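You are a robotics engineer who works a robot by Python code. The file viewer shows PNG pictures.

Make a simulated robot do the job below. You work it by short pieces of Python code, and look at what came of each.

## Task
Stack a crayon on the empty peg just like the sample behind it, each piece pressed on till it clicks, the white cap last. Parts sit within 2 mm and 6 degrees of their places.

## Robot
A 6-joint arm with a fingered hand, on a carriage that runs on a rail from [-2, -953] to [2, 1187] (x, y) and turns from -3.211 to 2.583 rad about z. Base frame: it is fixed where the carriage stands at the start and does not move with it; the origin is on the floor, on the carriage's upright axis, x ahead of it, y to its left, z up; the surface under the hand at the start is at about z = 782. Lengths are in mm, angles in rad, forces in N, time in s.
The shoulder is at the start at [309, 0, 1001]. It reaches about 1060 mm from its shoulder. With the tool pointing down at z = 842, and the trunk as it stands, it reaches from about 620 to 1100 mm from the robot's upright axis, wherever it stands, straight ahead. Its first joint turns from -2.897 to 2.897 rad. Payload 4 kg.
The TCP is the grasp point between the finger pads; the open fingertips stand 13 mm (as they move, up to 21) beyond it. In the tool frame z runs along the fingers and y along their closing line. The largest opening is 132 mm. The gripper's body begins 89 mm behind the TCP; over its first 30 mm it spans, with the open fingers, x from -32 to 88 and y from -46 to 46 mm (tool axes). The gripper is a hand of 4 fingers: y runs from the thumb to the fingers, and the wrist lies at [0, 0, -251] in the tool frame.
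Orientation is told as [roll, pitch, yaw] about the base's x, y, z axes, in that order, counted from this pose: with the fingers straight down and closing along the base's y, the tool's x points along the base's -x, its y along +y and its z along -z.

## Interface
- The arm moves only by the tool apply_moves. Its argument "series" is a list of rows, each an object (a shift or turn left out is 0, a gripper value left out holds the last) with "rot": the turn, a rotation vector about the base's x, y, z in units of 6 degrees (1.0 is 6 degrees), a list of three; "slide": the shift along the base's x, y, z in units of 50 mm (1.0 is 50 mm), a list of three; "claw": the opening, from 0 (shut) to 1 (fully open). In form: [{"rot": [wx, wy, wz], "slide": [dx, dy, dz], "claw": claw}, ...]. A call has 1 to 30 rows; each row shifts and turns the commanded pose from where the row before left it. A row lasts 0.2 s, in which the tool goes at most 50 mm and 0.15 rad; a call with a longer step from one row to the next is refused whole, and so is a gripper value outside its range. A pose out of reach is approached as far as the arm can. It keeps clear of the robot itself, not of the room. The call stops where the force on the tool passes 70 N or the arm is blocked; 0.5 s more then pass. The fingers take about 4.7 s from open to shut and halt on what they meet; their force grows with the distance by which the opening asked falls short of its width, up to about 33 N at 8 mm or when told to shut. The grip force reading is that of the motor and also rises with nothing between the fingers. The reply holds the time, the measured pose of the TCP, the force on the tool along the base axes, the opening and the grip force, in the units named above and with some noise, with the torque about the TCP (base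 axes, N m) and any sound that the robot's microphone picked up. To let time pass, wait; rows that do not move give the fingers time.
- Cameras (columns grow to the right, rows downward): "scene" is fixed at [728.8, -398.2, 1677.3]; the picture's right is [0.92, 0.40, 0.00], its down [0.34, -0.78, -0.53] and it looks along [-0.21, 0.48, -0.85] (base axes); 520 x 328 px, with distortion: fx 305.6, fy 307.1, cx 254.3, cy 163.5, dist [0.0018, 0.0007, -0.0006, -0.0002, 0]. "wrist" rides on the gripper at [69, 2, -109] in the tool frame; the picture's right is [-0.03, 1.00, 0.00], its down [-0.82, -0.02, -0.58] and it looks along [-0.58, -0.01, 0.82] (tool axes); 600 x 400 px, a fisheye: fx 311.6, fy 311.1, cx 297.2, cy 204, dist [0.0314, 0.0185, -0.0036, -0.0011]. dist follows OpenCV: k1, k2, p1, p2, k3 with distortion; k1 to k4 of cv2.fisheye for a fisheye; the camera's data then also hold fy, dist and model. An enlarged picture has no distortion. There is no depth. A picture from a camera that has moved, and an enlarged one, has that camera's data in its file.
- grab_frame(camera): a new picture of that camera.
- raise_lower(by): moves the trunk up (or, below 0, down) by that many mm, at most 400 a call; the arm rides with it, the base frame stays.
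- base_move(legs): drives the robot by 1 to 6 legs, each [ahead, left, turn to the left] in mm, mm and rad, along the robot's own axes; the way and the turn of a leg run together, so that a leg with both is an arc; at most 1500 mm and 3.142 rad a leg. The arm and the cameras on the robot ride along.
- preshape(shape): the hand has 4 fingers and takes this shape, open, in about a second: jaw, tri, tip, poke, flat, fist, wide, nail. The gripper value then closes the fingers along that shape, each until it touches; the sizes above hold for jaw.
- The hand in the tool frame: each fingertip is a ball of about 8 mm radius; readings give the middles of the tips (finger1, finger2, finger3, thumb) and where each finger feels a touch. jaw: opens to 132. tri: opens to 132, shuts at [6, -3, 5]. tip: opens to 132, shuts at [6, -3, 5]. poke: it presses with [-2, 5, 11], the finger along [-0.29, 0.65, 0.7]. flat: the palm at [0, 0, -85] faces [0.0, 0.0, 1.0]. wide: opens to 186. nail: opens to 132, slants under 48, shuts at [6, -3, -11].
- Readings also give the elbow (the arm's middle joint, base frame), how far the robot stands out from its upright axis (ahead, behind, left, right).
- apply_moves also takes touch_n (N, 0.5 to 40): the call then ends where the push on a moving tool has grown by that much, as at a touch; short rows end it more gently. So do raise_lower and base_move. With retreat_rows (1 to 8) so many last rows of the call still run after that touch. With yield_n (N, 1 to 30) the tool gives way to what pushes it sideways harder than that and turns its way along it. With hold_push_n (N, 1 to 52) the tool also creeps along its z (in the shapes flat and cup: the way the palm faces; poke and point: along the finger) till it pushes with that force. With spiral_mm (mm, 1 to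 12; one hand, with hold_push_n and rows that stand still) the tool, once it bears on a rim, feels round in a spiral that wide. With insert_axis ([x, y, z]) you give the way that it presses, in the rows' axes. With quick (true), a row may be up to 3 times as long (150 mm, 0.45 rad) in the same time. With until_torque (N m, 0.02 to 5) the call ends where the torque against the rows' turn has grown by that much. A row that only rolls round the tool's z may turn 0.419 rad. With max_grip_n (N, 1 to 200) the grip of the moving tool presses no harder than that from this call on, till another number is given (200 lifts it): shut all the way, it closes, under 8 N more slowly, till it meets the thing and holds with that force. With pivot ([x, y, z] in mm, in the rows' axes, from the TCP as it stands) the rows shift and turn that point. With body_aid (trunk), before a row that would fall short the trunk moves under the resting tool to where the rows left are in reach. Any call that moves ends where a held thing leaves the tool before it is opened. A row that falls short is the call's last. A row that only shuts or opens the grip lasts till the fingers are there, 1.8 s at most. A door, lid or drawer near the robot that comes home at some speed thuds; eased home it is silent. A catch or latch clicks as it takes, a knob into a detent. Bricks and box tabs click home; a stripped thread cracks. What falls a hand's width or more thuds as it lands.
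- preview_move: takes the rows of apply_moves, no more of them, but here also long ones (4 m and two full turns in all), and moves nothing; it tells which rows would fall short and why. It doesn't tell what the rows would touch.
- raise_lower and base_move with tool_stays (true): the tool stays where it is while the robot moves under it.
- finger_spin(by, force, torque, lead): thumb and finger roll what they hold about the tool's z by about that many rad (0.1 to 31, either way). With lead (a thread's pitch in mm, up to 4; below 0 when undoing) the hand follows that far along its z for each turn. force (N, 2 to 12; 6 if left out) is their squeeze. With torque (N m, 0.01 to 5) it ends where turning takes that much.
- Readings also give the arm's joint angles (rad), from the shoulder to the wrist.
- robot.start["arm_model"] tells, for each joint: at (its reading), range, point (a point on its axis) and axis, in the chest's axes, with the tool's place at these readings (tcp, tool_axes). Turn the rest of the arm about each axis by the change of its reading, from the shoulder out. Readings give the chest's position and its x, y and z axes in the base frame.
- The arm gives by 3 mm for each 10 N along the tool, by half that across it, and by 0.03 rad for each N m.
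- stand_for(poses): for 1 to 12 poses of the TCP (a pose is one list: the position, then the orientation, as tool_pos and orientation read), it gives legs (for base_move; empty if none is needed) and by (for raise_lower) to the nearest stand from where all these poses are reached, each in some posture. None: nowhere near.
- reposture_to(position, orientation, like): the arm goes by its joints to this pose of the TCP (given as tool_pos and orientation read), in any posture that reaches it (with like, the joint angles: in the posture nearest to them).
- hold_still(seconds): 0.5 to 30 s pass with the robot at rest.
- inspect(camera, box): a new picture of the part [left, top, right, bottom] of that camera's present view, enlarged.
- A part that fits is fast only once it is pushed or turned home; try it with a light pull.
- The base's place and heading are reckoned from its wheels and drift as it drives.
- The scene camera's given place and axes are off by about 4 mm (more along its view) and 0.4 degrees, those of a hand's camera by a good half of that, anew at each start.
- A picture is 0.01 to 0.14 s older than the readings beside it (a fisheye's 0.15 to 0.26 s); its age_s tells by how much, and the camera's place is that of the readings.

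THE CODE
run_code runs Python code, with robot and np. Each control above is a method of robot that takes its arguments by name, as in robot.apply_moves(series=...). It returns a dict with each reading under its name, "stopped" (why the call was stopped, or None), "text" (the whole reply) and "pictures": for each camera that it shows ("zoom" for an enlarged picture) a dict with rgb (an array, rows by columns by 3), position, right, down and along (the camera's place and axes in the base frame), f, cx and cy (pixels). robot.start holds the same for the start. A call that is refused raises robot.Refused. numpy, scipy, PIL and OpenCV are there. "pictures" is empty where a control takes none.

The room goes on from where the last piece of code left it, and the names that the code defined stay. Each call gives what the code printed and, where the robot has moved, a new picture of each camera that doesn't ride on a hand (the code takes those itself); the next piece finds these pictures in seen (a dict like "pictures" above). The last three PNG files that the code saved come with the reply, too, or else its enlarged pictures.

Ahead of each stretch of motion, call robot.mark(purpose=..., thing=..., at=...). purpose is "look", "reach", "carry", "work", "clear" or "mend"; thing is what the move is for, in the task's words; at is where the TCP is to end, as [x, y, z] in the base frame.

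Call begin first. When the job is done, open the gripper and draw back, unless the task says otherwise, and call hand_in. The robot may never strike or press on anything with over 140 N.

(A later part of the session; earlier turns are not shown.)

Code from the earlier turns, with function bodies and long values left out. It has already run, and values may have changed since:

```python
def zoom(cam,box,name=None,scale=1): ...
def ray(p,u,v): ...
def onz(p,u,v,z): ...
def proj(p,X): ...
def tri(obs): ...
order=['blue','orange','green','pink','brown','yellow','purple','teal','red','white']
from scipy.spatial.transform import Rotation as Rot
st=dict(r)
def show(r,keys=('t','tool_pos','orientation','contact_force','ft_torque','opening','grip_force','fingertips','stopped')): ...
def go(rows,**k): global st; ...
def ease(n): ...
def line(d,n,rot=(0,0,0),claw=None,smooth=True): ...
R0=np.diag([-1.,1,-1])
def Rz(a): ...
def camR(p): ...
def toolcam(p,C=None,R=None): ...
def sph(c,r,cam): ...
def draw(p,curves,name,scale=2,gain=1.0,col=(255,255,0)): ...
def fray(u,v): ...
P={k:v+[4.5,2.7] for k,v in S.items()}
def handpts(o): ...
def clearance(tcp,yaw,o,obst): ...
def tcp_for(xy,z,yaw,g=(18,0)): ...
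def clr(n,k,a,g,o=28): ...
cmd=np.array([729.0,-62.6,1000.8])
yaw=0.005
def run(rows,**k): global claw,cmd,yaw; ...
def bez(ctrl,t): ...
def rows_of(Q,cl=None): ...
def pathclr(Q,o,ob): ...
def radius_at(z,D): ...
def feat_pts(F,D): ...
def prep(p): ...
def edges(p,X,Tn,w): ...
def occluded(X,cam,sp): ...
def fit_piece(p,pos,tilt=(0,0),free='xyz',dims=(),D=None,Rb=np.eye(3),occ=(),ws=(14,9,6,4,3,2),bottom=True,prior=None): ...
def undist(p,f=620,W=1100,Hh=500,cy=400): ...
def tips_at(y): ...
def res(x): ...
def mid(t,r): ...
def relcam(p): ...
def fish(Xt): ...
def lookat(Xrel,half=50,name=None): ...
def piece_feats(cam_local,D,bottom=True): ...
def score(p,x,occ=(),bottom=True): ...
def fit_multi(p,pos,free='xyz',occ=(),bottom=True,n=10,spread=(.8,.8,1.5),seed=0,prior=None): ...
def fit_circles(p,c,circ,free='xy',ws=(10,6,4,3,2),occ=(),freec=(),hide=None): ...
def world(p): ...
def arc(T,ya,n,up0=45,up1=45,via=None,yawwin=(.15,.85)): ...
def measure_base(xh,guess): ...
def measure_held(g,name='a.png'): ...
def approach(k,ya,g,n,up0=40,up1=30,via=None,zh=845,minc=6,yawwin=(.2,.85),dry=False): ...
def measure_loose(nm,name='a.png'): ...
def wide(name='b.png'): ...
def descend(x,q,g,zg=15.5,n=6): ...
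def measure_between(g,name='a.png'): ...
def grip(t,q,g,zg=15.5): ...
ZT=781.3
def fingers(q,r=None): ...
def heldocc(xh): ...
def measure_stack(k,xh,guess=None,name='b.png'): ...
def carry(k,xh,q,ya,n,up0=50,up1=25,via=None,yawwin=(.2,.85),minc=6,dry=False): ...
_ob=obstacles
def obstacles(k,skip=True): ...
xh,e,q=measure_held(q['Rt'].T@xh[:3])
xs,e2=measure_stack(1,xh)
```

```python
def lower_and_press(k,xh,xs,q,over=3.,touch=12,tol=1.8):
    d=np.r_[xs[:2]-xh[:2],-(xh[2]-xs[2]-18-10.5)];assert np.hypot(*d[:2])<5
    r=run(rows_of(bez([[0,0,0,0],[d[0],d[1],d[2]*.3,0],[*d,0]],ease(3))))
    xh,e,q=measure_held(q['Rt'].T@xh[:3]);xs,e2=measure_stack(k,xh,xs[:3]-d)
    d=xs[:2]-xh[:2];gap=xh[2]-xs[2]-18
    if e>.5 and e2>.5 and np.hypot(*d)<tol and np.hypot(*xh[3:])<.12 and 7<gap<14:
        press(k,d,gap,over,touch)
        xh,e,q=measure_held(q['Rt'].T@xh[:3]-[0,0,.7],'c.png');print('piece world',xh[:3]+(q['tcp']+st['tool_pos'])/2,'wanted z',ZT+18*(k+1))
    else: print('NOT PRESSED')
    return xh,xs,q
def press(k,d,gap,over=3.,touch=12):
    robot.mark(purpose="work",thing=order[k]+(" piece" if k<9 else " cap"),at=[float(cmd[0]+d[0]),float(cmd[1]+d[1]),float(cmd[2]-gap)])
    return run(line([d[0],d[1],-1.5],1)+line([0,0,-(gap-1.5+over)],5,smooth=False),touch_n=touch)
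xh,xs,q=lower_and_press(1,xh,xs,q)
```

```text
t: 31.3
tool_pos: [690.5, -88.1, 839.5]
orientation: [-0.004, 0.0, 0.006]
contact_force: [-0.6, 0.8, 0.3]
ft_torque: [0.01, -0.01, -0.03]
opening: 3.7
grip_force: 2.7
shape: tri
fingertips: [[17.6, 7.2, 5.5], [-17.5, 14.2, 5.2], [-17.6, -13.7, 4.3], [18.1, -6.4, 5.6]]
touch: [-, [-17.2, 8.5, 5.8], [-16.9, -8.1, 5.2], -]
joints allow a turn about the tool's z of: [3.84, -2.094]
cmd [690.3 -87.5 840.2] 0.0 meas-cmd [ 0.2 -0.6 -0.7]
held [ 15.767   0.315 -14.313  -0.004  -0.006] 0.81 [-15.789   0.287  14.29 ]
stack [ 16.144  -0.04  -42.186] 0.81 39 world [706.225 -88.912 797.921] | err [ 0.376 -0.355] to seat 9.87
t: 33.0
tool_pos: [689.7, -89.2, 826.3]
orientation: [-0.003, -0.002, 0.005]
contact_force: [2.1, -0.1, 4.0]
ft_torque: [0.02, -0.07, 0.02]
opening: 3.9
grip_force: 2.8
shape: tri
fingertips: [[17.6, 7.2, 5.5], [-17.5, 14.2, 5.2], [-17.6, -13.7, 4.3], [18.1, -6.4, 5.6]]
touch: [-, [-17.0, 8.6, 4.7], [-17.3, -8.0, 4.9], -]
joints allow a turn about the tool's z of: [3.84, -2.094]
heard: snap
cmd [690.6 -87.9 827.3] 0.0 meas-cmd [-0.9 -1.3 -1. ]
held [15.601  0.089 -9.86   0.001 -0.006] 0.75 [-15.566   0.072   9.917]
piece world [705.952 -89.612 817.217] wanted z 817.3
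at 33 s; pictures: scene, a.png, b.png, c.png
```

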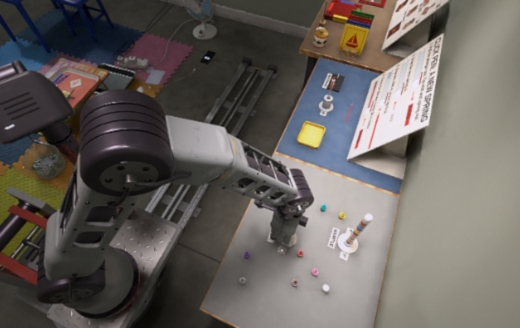

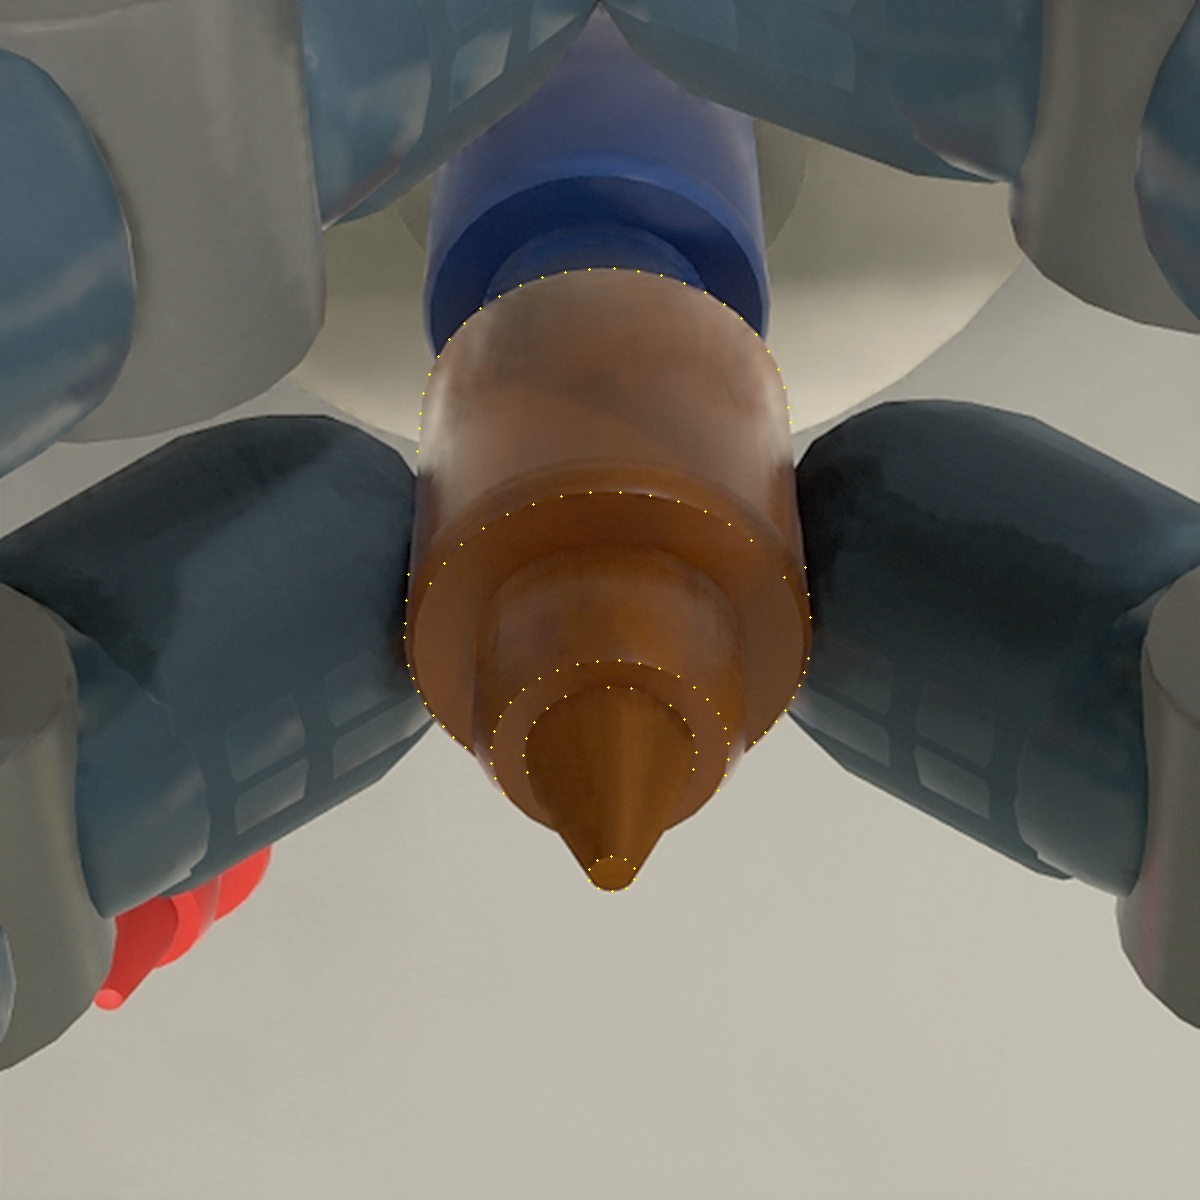

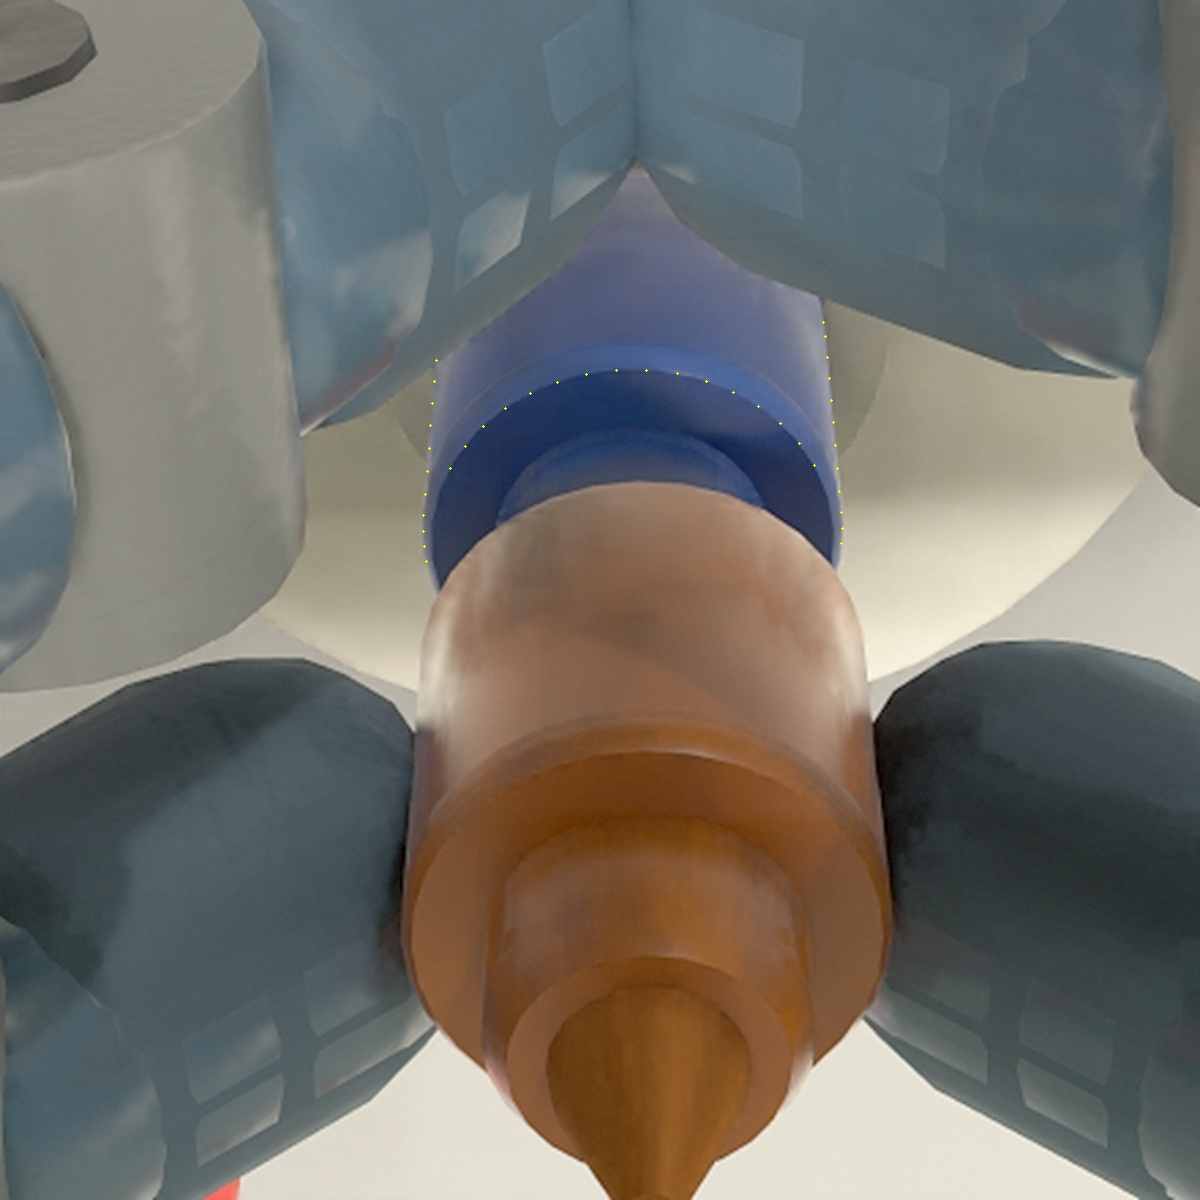

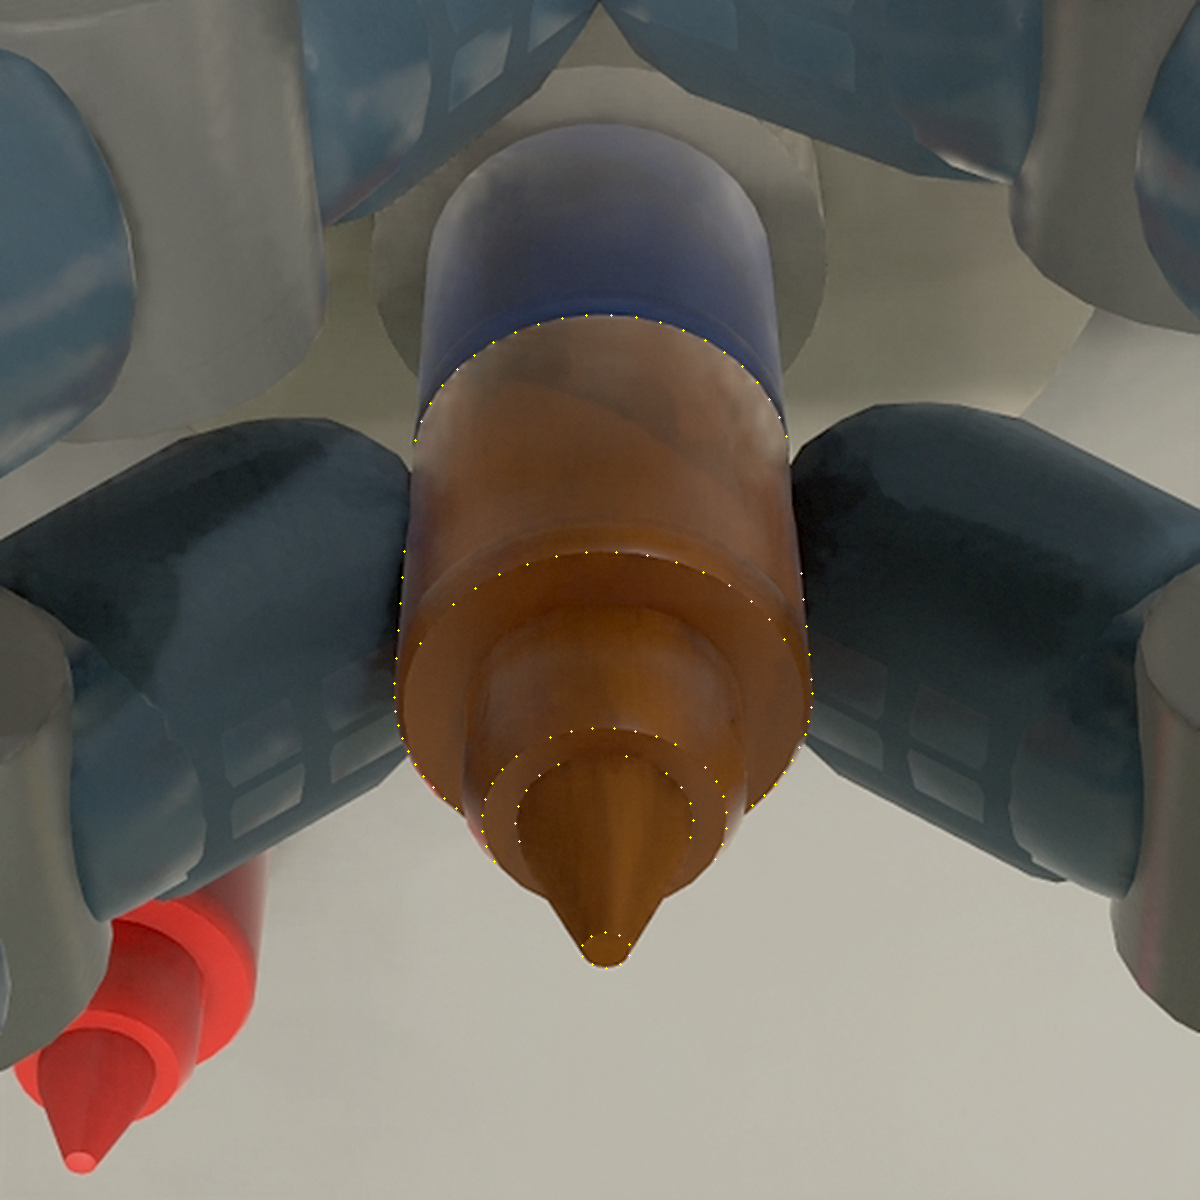

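```python
def seam(q,xh,n=1,name='c.png'):
    circ=[(9,.35-18*(i+1),1.0) for i in range(n)]
    x,X,e=fit_circles(q,xh[:3],circ,free='',freec=[(i,1) for i in range(n)],ws=(12,8,5,3,2),occ=fingers(q));draw(q,[X],name,gain=1.5)
    print('bottoms of the pieces below, from this one:',x[3:]-.35,e)
seam(q,xh)
```

```text
bottoms of the pieces below, from this one: [-18.008] 0.01
at 33 s; pictures: c.png
```

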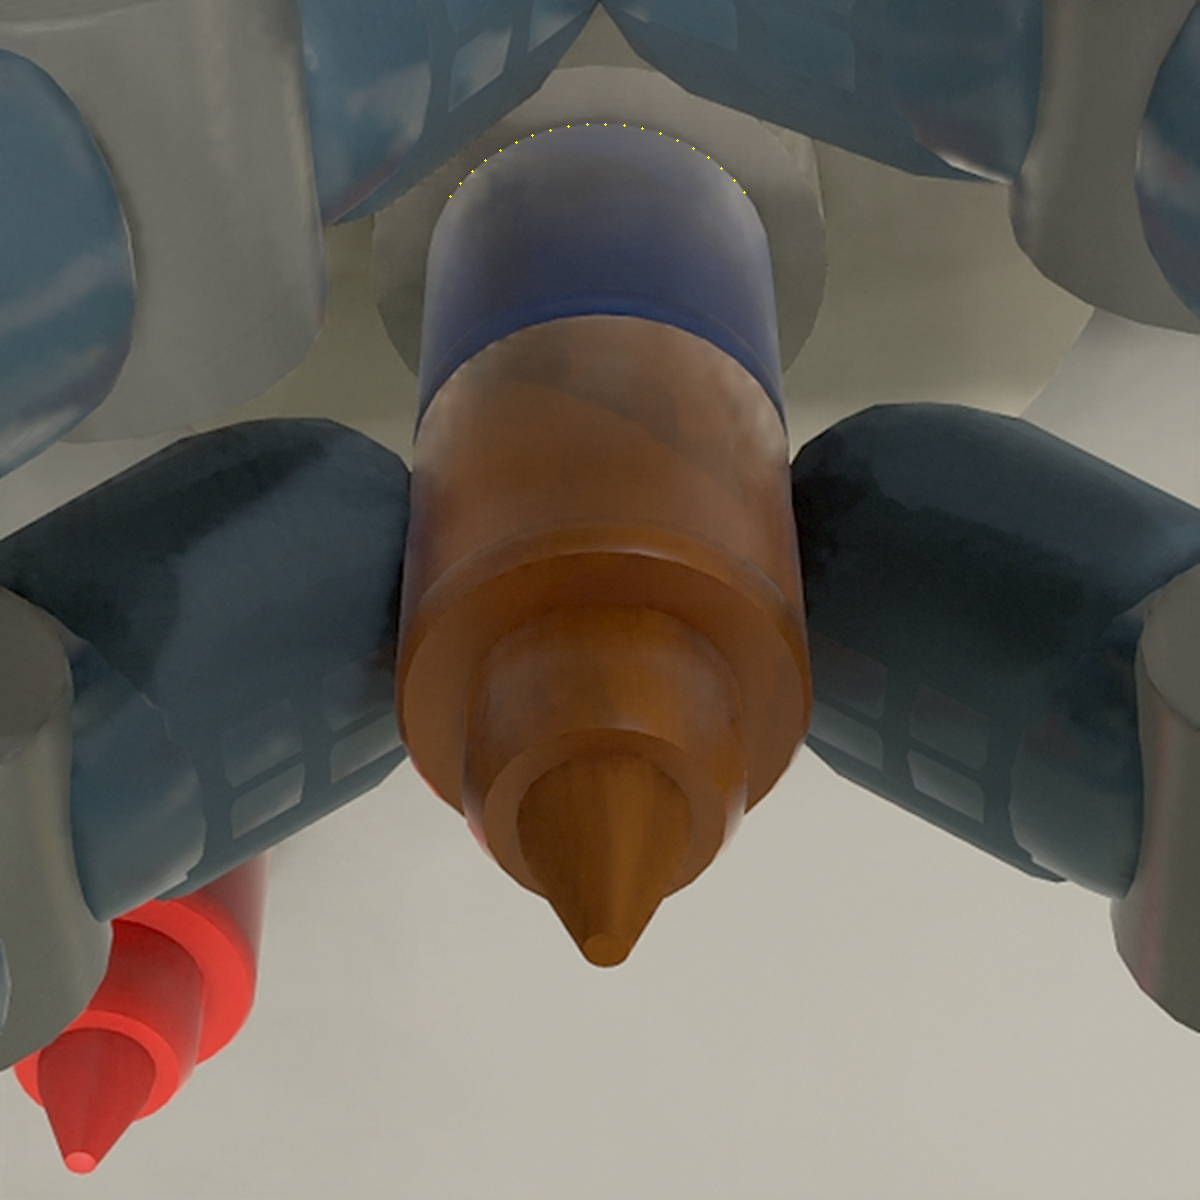

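```python
def approach(k,ya,g,n,up0=60,up1=30,via=None,zh=845,minc=6,yawwin=(.25,.85),dry=False):
    nm=order[k];T=tcp_for(P[nm],zh,ya,(g,0))+[.3,1.,0];Q=arc(T,ya,n,up0,up1,via,yawwin);ob=obstacles(k,False)
    c=[clearance(x[:3]-[.3,1,0],x[3],28,ob) for x in Q];print('clearances',c,np.abs(np.diff(Q,axis=0)).max(0))
    if dry: print(Q.round(1));return Q
    assert pathclr(Q-[.3,1,0,0],28,ob)[0]>=3 and pathclr(Q[n//2:],28,ob)[0]>=minc
    assert np.linalg.norm(np.diff(Q[:,:3],axis=0),axis=1).max()<50 and np.abs(np.diff(Q[:,3])).max()<.15
    robot.mark(purpose="clear",thing=order[k-1]+" piece",at=[float(x) for x in cmd+[0,0,30]])
    run([{'claw':29/132}])
    assert st['opening']>25
    robot.mark(purpose="reach",thing=nm+(" piece" if nm!='white' else " cap"),at=[float(T[0]),float(T[1]),ZT+15.5])
    return run(rows_of(Q))
P['peg']=np.array([706.1,-89.0])
r=approach(2,np.radians(-10),18,13,60,20)
x,e,q=measure_loose('green');wide()
zoom('scene',[255,205,335,257],'c.png',1);
```

```text
clearances [(5.0, 'stack'), (5.0, 'stack'), (4.0, 'stack'), (5.0, 'stack_t'), (6.0, 'stack_t'), (18.0, 'stack_t'), (37.0, 'stack_t'), (58.0, 'stack_t'), (59.0, 'green_t'), (45.0, 'green_t'), (36.0, 'green_t'), (31.0, 'green_t'), (25.0, 'green_t'), (22.0, 'green_t')] [12.871 21.068 14.682  0.028]
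Traceback (most recent call last):
  File "code30", line 13, in <module>
    r=approach(2,np.radians(-10),18,13,60,20)
  File "code30", line 5, in approach
    assert pathclr(Q-[.3,1,0,0],28,ob)[0]>=3 and pathclr(Q[n//2:],28,ob)[0]>=minc
           ^^^^^^^^^^^^^^^^^^^^^^^^^^^^^^^^^^^^^^^^^^^^^^^^^^^^^^^^^^^^^^^^^^^^^^
AssertionError
at 33 s; pictures: none, as the robot has not moved
```

```python
def arc(T,ya,n,up0=30,up1=8,via=None,yawwin=(.15,.85),b0=22,b1=22):
    "straight up by up0, a round curve, straight down by up1; the hand turns only along the curve"
    a=cmd.copy();T=np.array(T,float);A=a+[0,0,up0];B=T+[0,0,up1];top=max(A[2]+b0,B[2]+b1)
    ctrl=[A,[A[0],A[1],max(A[2]+b0,top-15)]]+([] if via is None else list(via))+[[B[0],B[1],max(B[2]+b1,top-15)],B]
    C=np.vstack([np.linspace(a,A,20)[:-1],bez(ctrl,np.linspace(0,1,200)),np.linspace(B,T,20)[1:]])
    L=np.r_[0,np.cumsum(np.linalg.norm(np.diff(C,axis=0),axis=1))];s=ease(n)*L[-1]
    Q=np.array([np.interp(s,L,C[:,j]) for j in range(3)]).T
    u=np.clip(((s-up0)/(L[-1]-up0-up1)-yawwin[0])/(yawwin[1]-yawwin[0]),0,1)
    return np.c_[Q,yaw+(ya-yaw)*u]
r=approach(2,np.radians(-10),18,13,32,6,yawwin=(0,1))
x,e,q=measure_loose('green');wide()
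zoom('scene',[255,205,335,257],'c.png',1);
```

```text
clearances [(5.0, 'stack'), (5.0, 'stack'), (5.0, 'stack'), (9.0, 'stack_t'), (6.0, 'stack_t'), (13.0, 'stack_t'), (33.0, 'stack_t'), (54.0, 'stack_t'), (57.0, 'green_t'), (43.0, 'green_t'), (35.0, 'green_t'), (31.0, 'green_t'), (25.0, 'green_t'), (22.0, 'green_t')] [13.137 21.503 15.643  0.024]
t: 35.5
tool_pos: [691.0, -89.2, 827.7]
orientation: [-0.002, -0.001, 0.005]
contact_force: [-0.6, -0.1, 0.1]
mean force: [0.35, -0.02, 0.35]
ft_torque: [0.01, -0.02, -0.01]
opening: 29.3
grip_force: 0.1
shape: tri
fingertips: [[18.0, 21.7, 5.1], [-17.8, 22.3, 5.1], [-17.7, -23.3, 4.6], [18.1, -22.5, 5.4]]
joints allow a turn about the tool's z of: [3.84, -2.094]
cmd [690.6 -87.9 827.3] 0.0 meas-cmd [ 0.4 -1.3  0.4]
t: 38.5
tool_pos: [600.8, 59.3, 844.4]
orientation: [-0.002, -0.005, -0.171]
contact_force: [-0.1, 0.4, 0.9]
ft_torque: [0.0, 0.02, 0.0]
opening: 29.3
grip_force: 0.0
shape: tri
fingertips: [[18.0, 21.7, 5.1], [-17.8, 22.3, 5.1], [-17.7, -23.3, 4.6], [18.1, -22.5, 5.4]]
joints allow a turn about the tool's z of: [3.316, -2.618]
cmd [601.   58.8 845. ] -0.175 meas-cmd [-0.2  0.5 -0.6]
green [-17.53    2.078 -61.829] 0.74 tool [17.837 -0.827 61.771] world [582.92   59.225 781.709]
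at 38 s; pictures: scene, a.png, b.png, c.png
```

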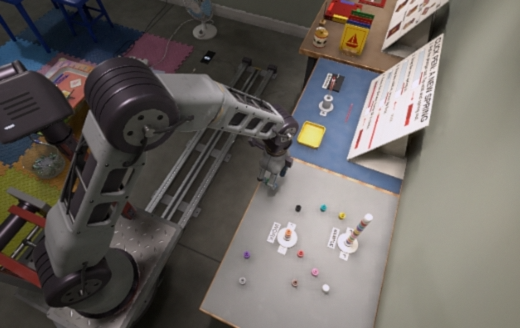

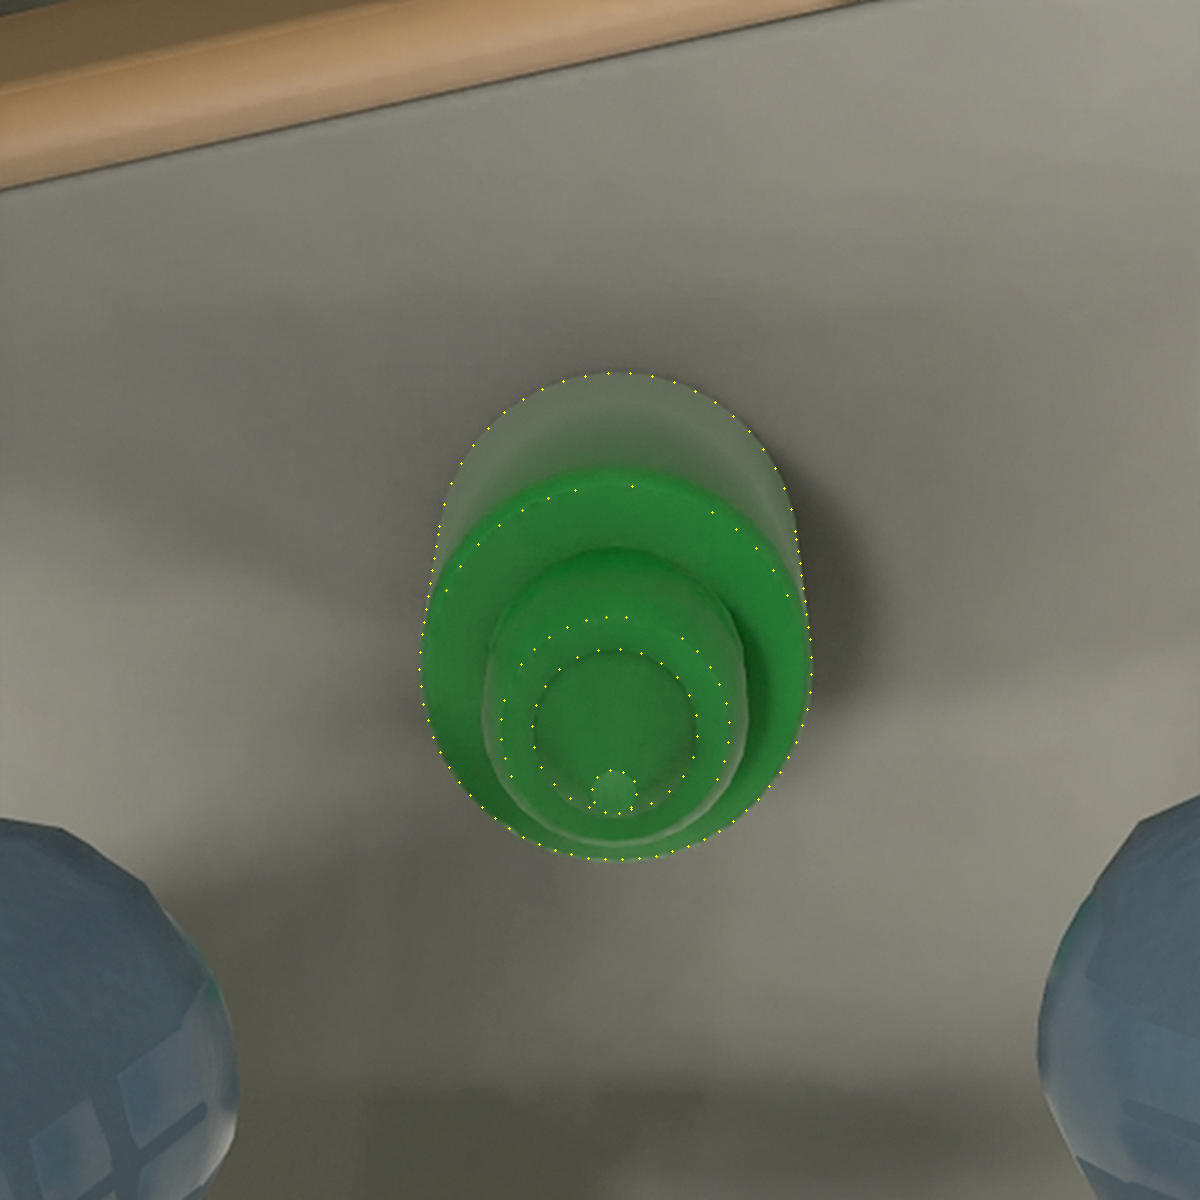

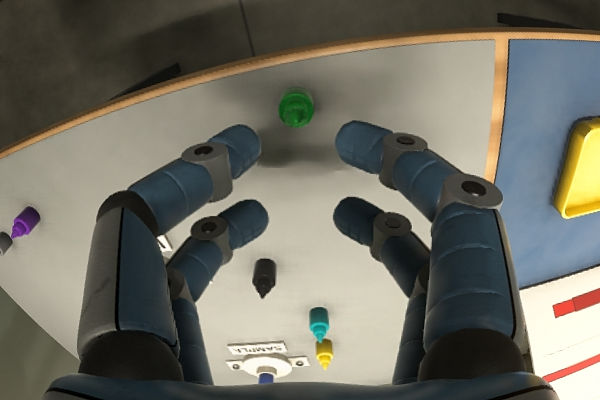

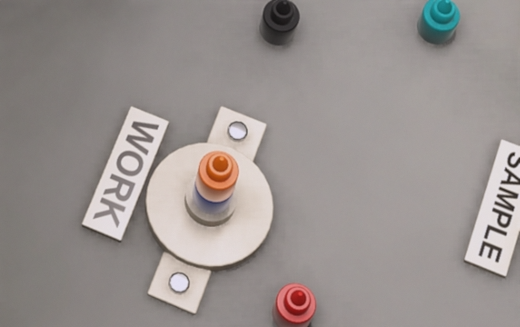

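```python
def grip(t,q,g,zg=15.5):
    dt=t-[g,0,zg];assert np.abs(dt).max()<4.5
    rows=[]
    if abs(dt[0])>.7 or abs(dt[1])>1.4 or dt[2]>1.5: rows=line(q['Rt']@(dt*[.7,.6,dt[2]>0]),2,claw=23/132)
    if g>0: return run(rows+[{'claw':12.3/132},{}],max_grip_n=13)
    return run(rows+[{'claw':0.},{}],max_grip_n=24)
r=descend(x,q,18.4)
t,e,q=measure_between(18.4)
if e>.55:
    r=grip(t,q,18.4);xh,e,q=measure_held([18,0,14.5],'c.png');wide()
```

```text
d [  0.554  -1.021 -46.267]
t: 40.1
tool_pos: [599.8, 56.7, 798.1]
orientation: [-0.002, -0.005, -0.171]
contact_force: [-0.4, 0.4, 0.3]
ft_torque: [-0.01, 0.02, -0.01]
opening: 29.3
grip_force: 0.0
shape: tri
fingertips: [[18.0, 21.7, 5.1], [-17.8, 22.3, 5.1], [-17.7, -23.3, 4.6], [18.1, -22.5, 5.4]]
joints allow a turn about the tool's z of: [3.316, -2.618]
cmd [601.6  57.8 798.7] -0.175 meas-cmd [-1.8 -1.1 -0.6]
between [18.074  0.513 15.495] 0.78
t: 41.6
tool_pos: [599.6, 56.6, 798.5]
orientation: [0.0, -0.005, -0.171]
contact_force: [-0.4, 0.5, 0.8]
mean force: [0.03, 0.23, 0.15]
ft_torque: [-0.03, 0.0, -0.02]
opening: 13.8
grip_force: 9.6
shape: tri
fingertips: [[17.6, 14.4, 5.2], [-18.1, 4.8, 0.9], [-18.6, -6.5, 1.4], [18.0, -13.6, 4.3]]
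touch: [[18.6, 9.3, 5.2], -, -, [17.3, -7.9, 5.5]]
joints allow a turn about the tool's z of: [3.316, -2.618]
cmd [601.6  57.8 798.7] -0.175 meas-cmd [-2.  -1.2 -0.2]
held [-17.643   3.275 -14.312   0.015  -0.004] 0.81 [18.023  0.247 14.21 ]
at 42 s; pictures: scene, a.png, c.png, b.png
```

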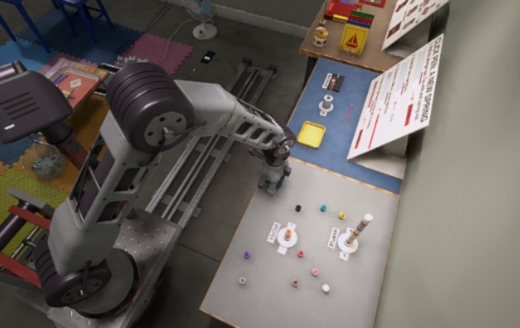

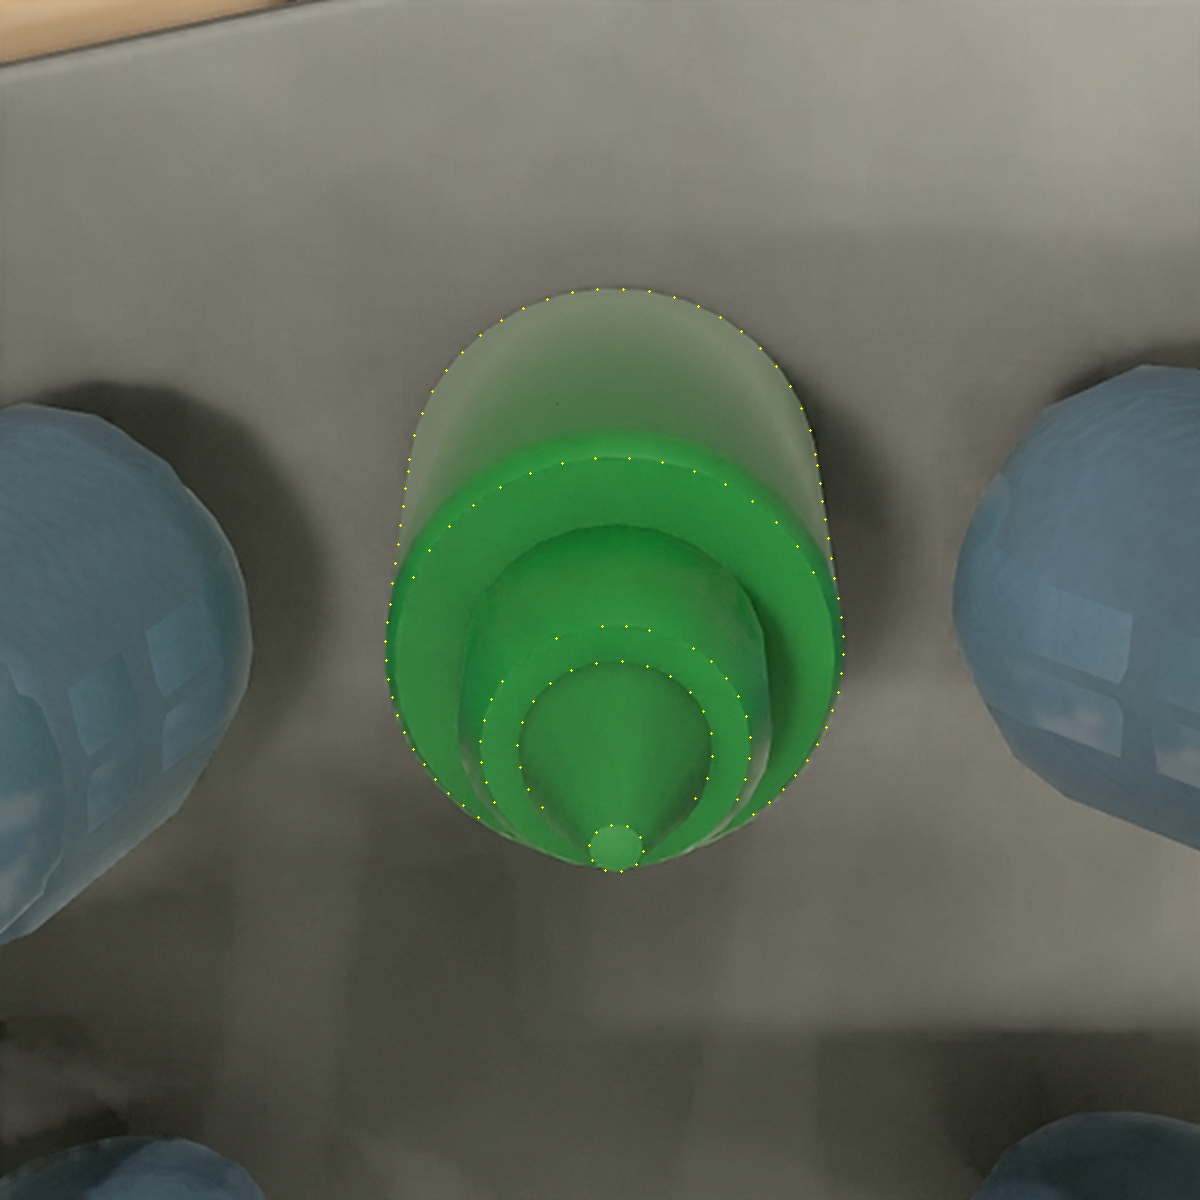

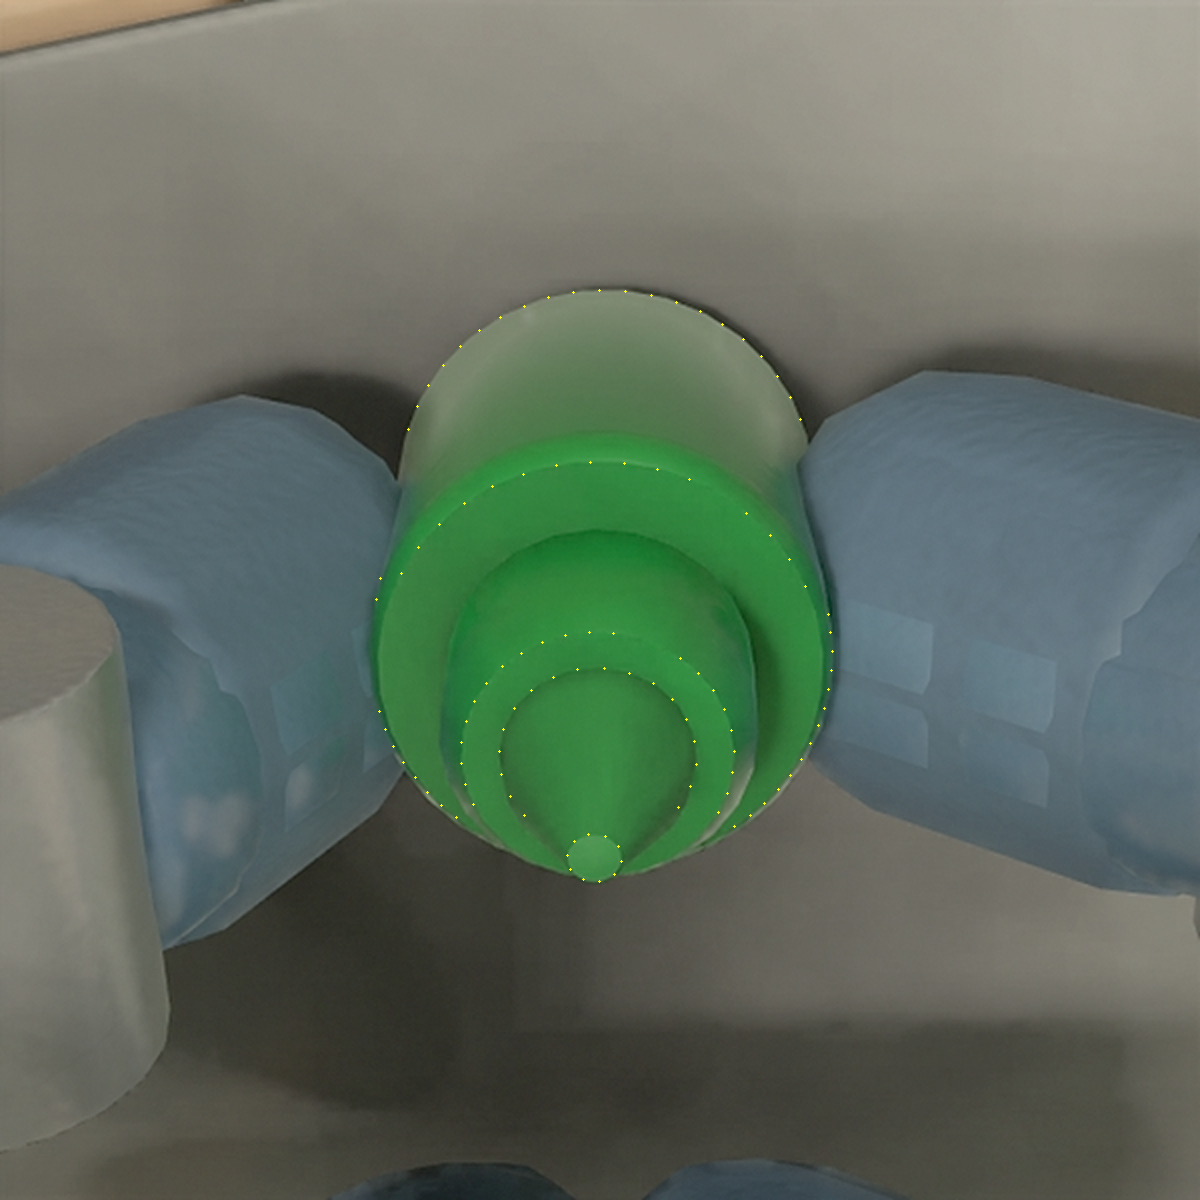

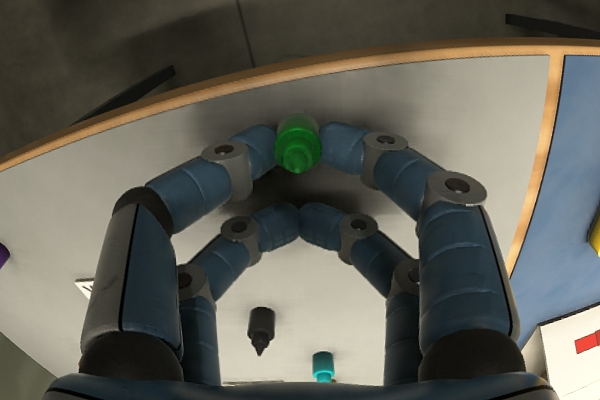

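```python
r=carry(2,xh,q,np.radians(-15),13,18,6,yawwin=(0,1),minc=3)
xh,e,q=measure_held(q['Rt'].T@xh[:3]);xs,e2=measure_stack(2,xh)
if e>.55 and e2>.55:
    xh,xs,q=lower_and_press(2,xh,xs,q);seam(q,xh,2)
```

```text
clearances [(75.0, 'black'), (75.0, 'black'), (77.0, 'black'), (78.0, 'black'), (72.0, 'black_t'), (65.0, 'black_t'), (56.0, 'black_t'), (54.0, 'stack_t'), (34.0, 'stack_t'), (22.0, 'stack_t'), (23.0, 'stack_t'), (18.0, 'stack_t'), (11.0, 'stack_t'), (8.0, 'stack_t')] [17.431 21.468 17.116  0.011]
piece: distance from stack axis, height over its tip [[194.0, -65.0], [194.0, -61.0], [194.0, -49.0], [190.0, -32.0], [176.0, -15.0], [154.0, -2.0], [128.0, 7.0], [100.0, 14.0], [73.0, 19.0], [47.0, 21.0], [25.0, 20.0], [8.0, 17.0], [1.0, 9.0], [1.0, 5.0]]
t: 44.7
tool_pos: [722.5, -96.8, 870.2]
orientation: [-0.006, -0.005, -0.262]
contact_force: [0.8, 0.3, -0.1]
ft_torque: [0.0, 0.0, 0.02]
opening: 12.9
grip_force: 1.3
shape: tri
fingertips: [[18.4, 14.2, 6.0], [-18.6, 10.1, 4.3], [-18.1, -11.1, 3.6], [18.0, -13.6, 4.3]]
touch: [[19.1, 8.7, 5.1], -, -, [18.5, -8.1, 4.7]]
joints allow a turn about the tool's z of: [3.665, -2.269]
cmd [723.7 -92.7 869.2] -0.262 meas-cmd [-1.2 -4.1  1. ]
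held [-17.147   5.173 -15.552  -0.008   0.001] 0.8 [17.939  0.621 15.506]
stack [-16.485   5.096 -50.979] 0.88 62 world [706.575 -91.551 819.311] | err [ 0.662 -0.077] to seat 17.43
t: 45.8
tool_pos: [724.0, -93.9, 860.9]
orientation: [0.004, 0.001, -0.262]
contact_force: [-0.2, 0.4, -0.9]
ft_torque: [0.0, -0.01, 0.01]
opening: 11.7
grip_force: 1.0
shape: tri
fingertips: [[18.4, 14.2, 6.0], [-18.6, 10.1, 4.3], [-17.8, -11.6, 3.2], [18.1, -14.3, 6.3]]
touch: [[19.2, 8.6, 6.5], -, -, [17.7, -8.2, 5.2]]
joints allow a turn about the tool's z of: [3.665, -2.269]
cmd [724.4 -92.8 862.3] -0.262 meas-cmd [-0.4 -1.1 -1.4]
held [-17.272   5.11  -15.712   0.01    0.005] 0.82 [17.953  0.414 15.774]
stack [-17.458   3.99  -42.594] 0.91 55 world [706.575 -89.853 818.637] | err [-0.186 -1.119] to seat 8.88
t: 47.5
tool_pos: [723.8, -96.6, 851.7]
orientation: [0.004, 0.003, -0.262]
contact_force: [-0.9, 0.3, 2.0]
ft_torque: [-0.01, 0.03, 0.0]
opening: 12.5
grip_force: 1.4
shape: tri
fingertips: [[18.3, 16.0, 6.4], [-18.1, 11.8, 4.0], [-17.5, -11.9, 4.4], [18.3, -14.4, 5.3]]
touch: [[18.9, 10.0, 6.6], -, -, [18.7, -7.7, 5.6]]
joints allow a turn about the tool's z of: [3.665, -2.269]
cmd [724.2 -93.9 850.4] -0.262 meas-cmd [-0.4 -2.7  1.3]
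held [-17.839   5.713 -14.446   0.019   0.065] 0.82 [18.661  0.85  14.513]
piece world [706.333 -90.853 837.633] wanted z 835.3
bottoms of the pieces below, from this one: [-18.986 -37.078] 0.9
at 47 s; pictures: scene, a.png, b.png, c.png
```

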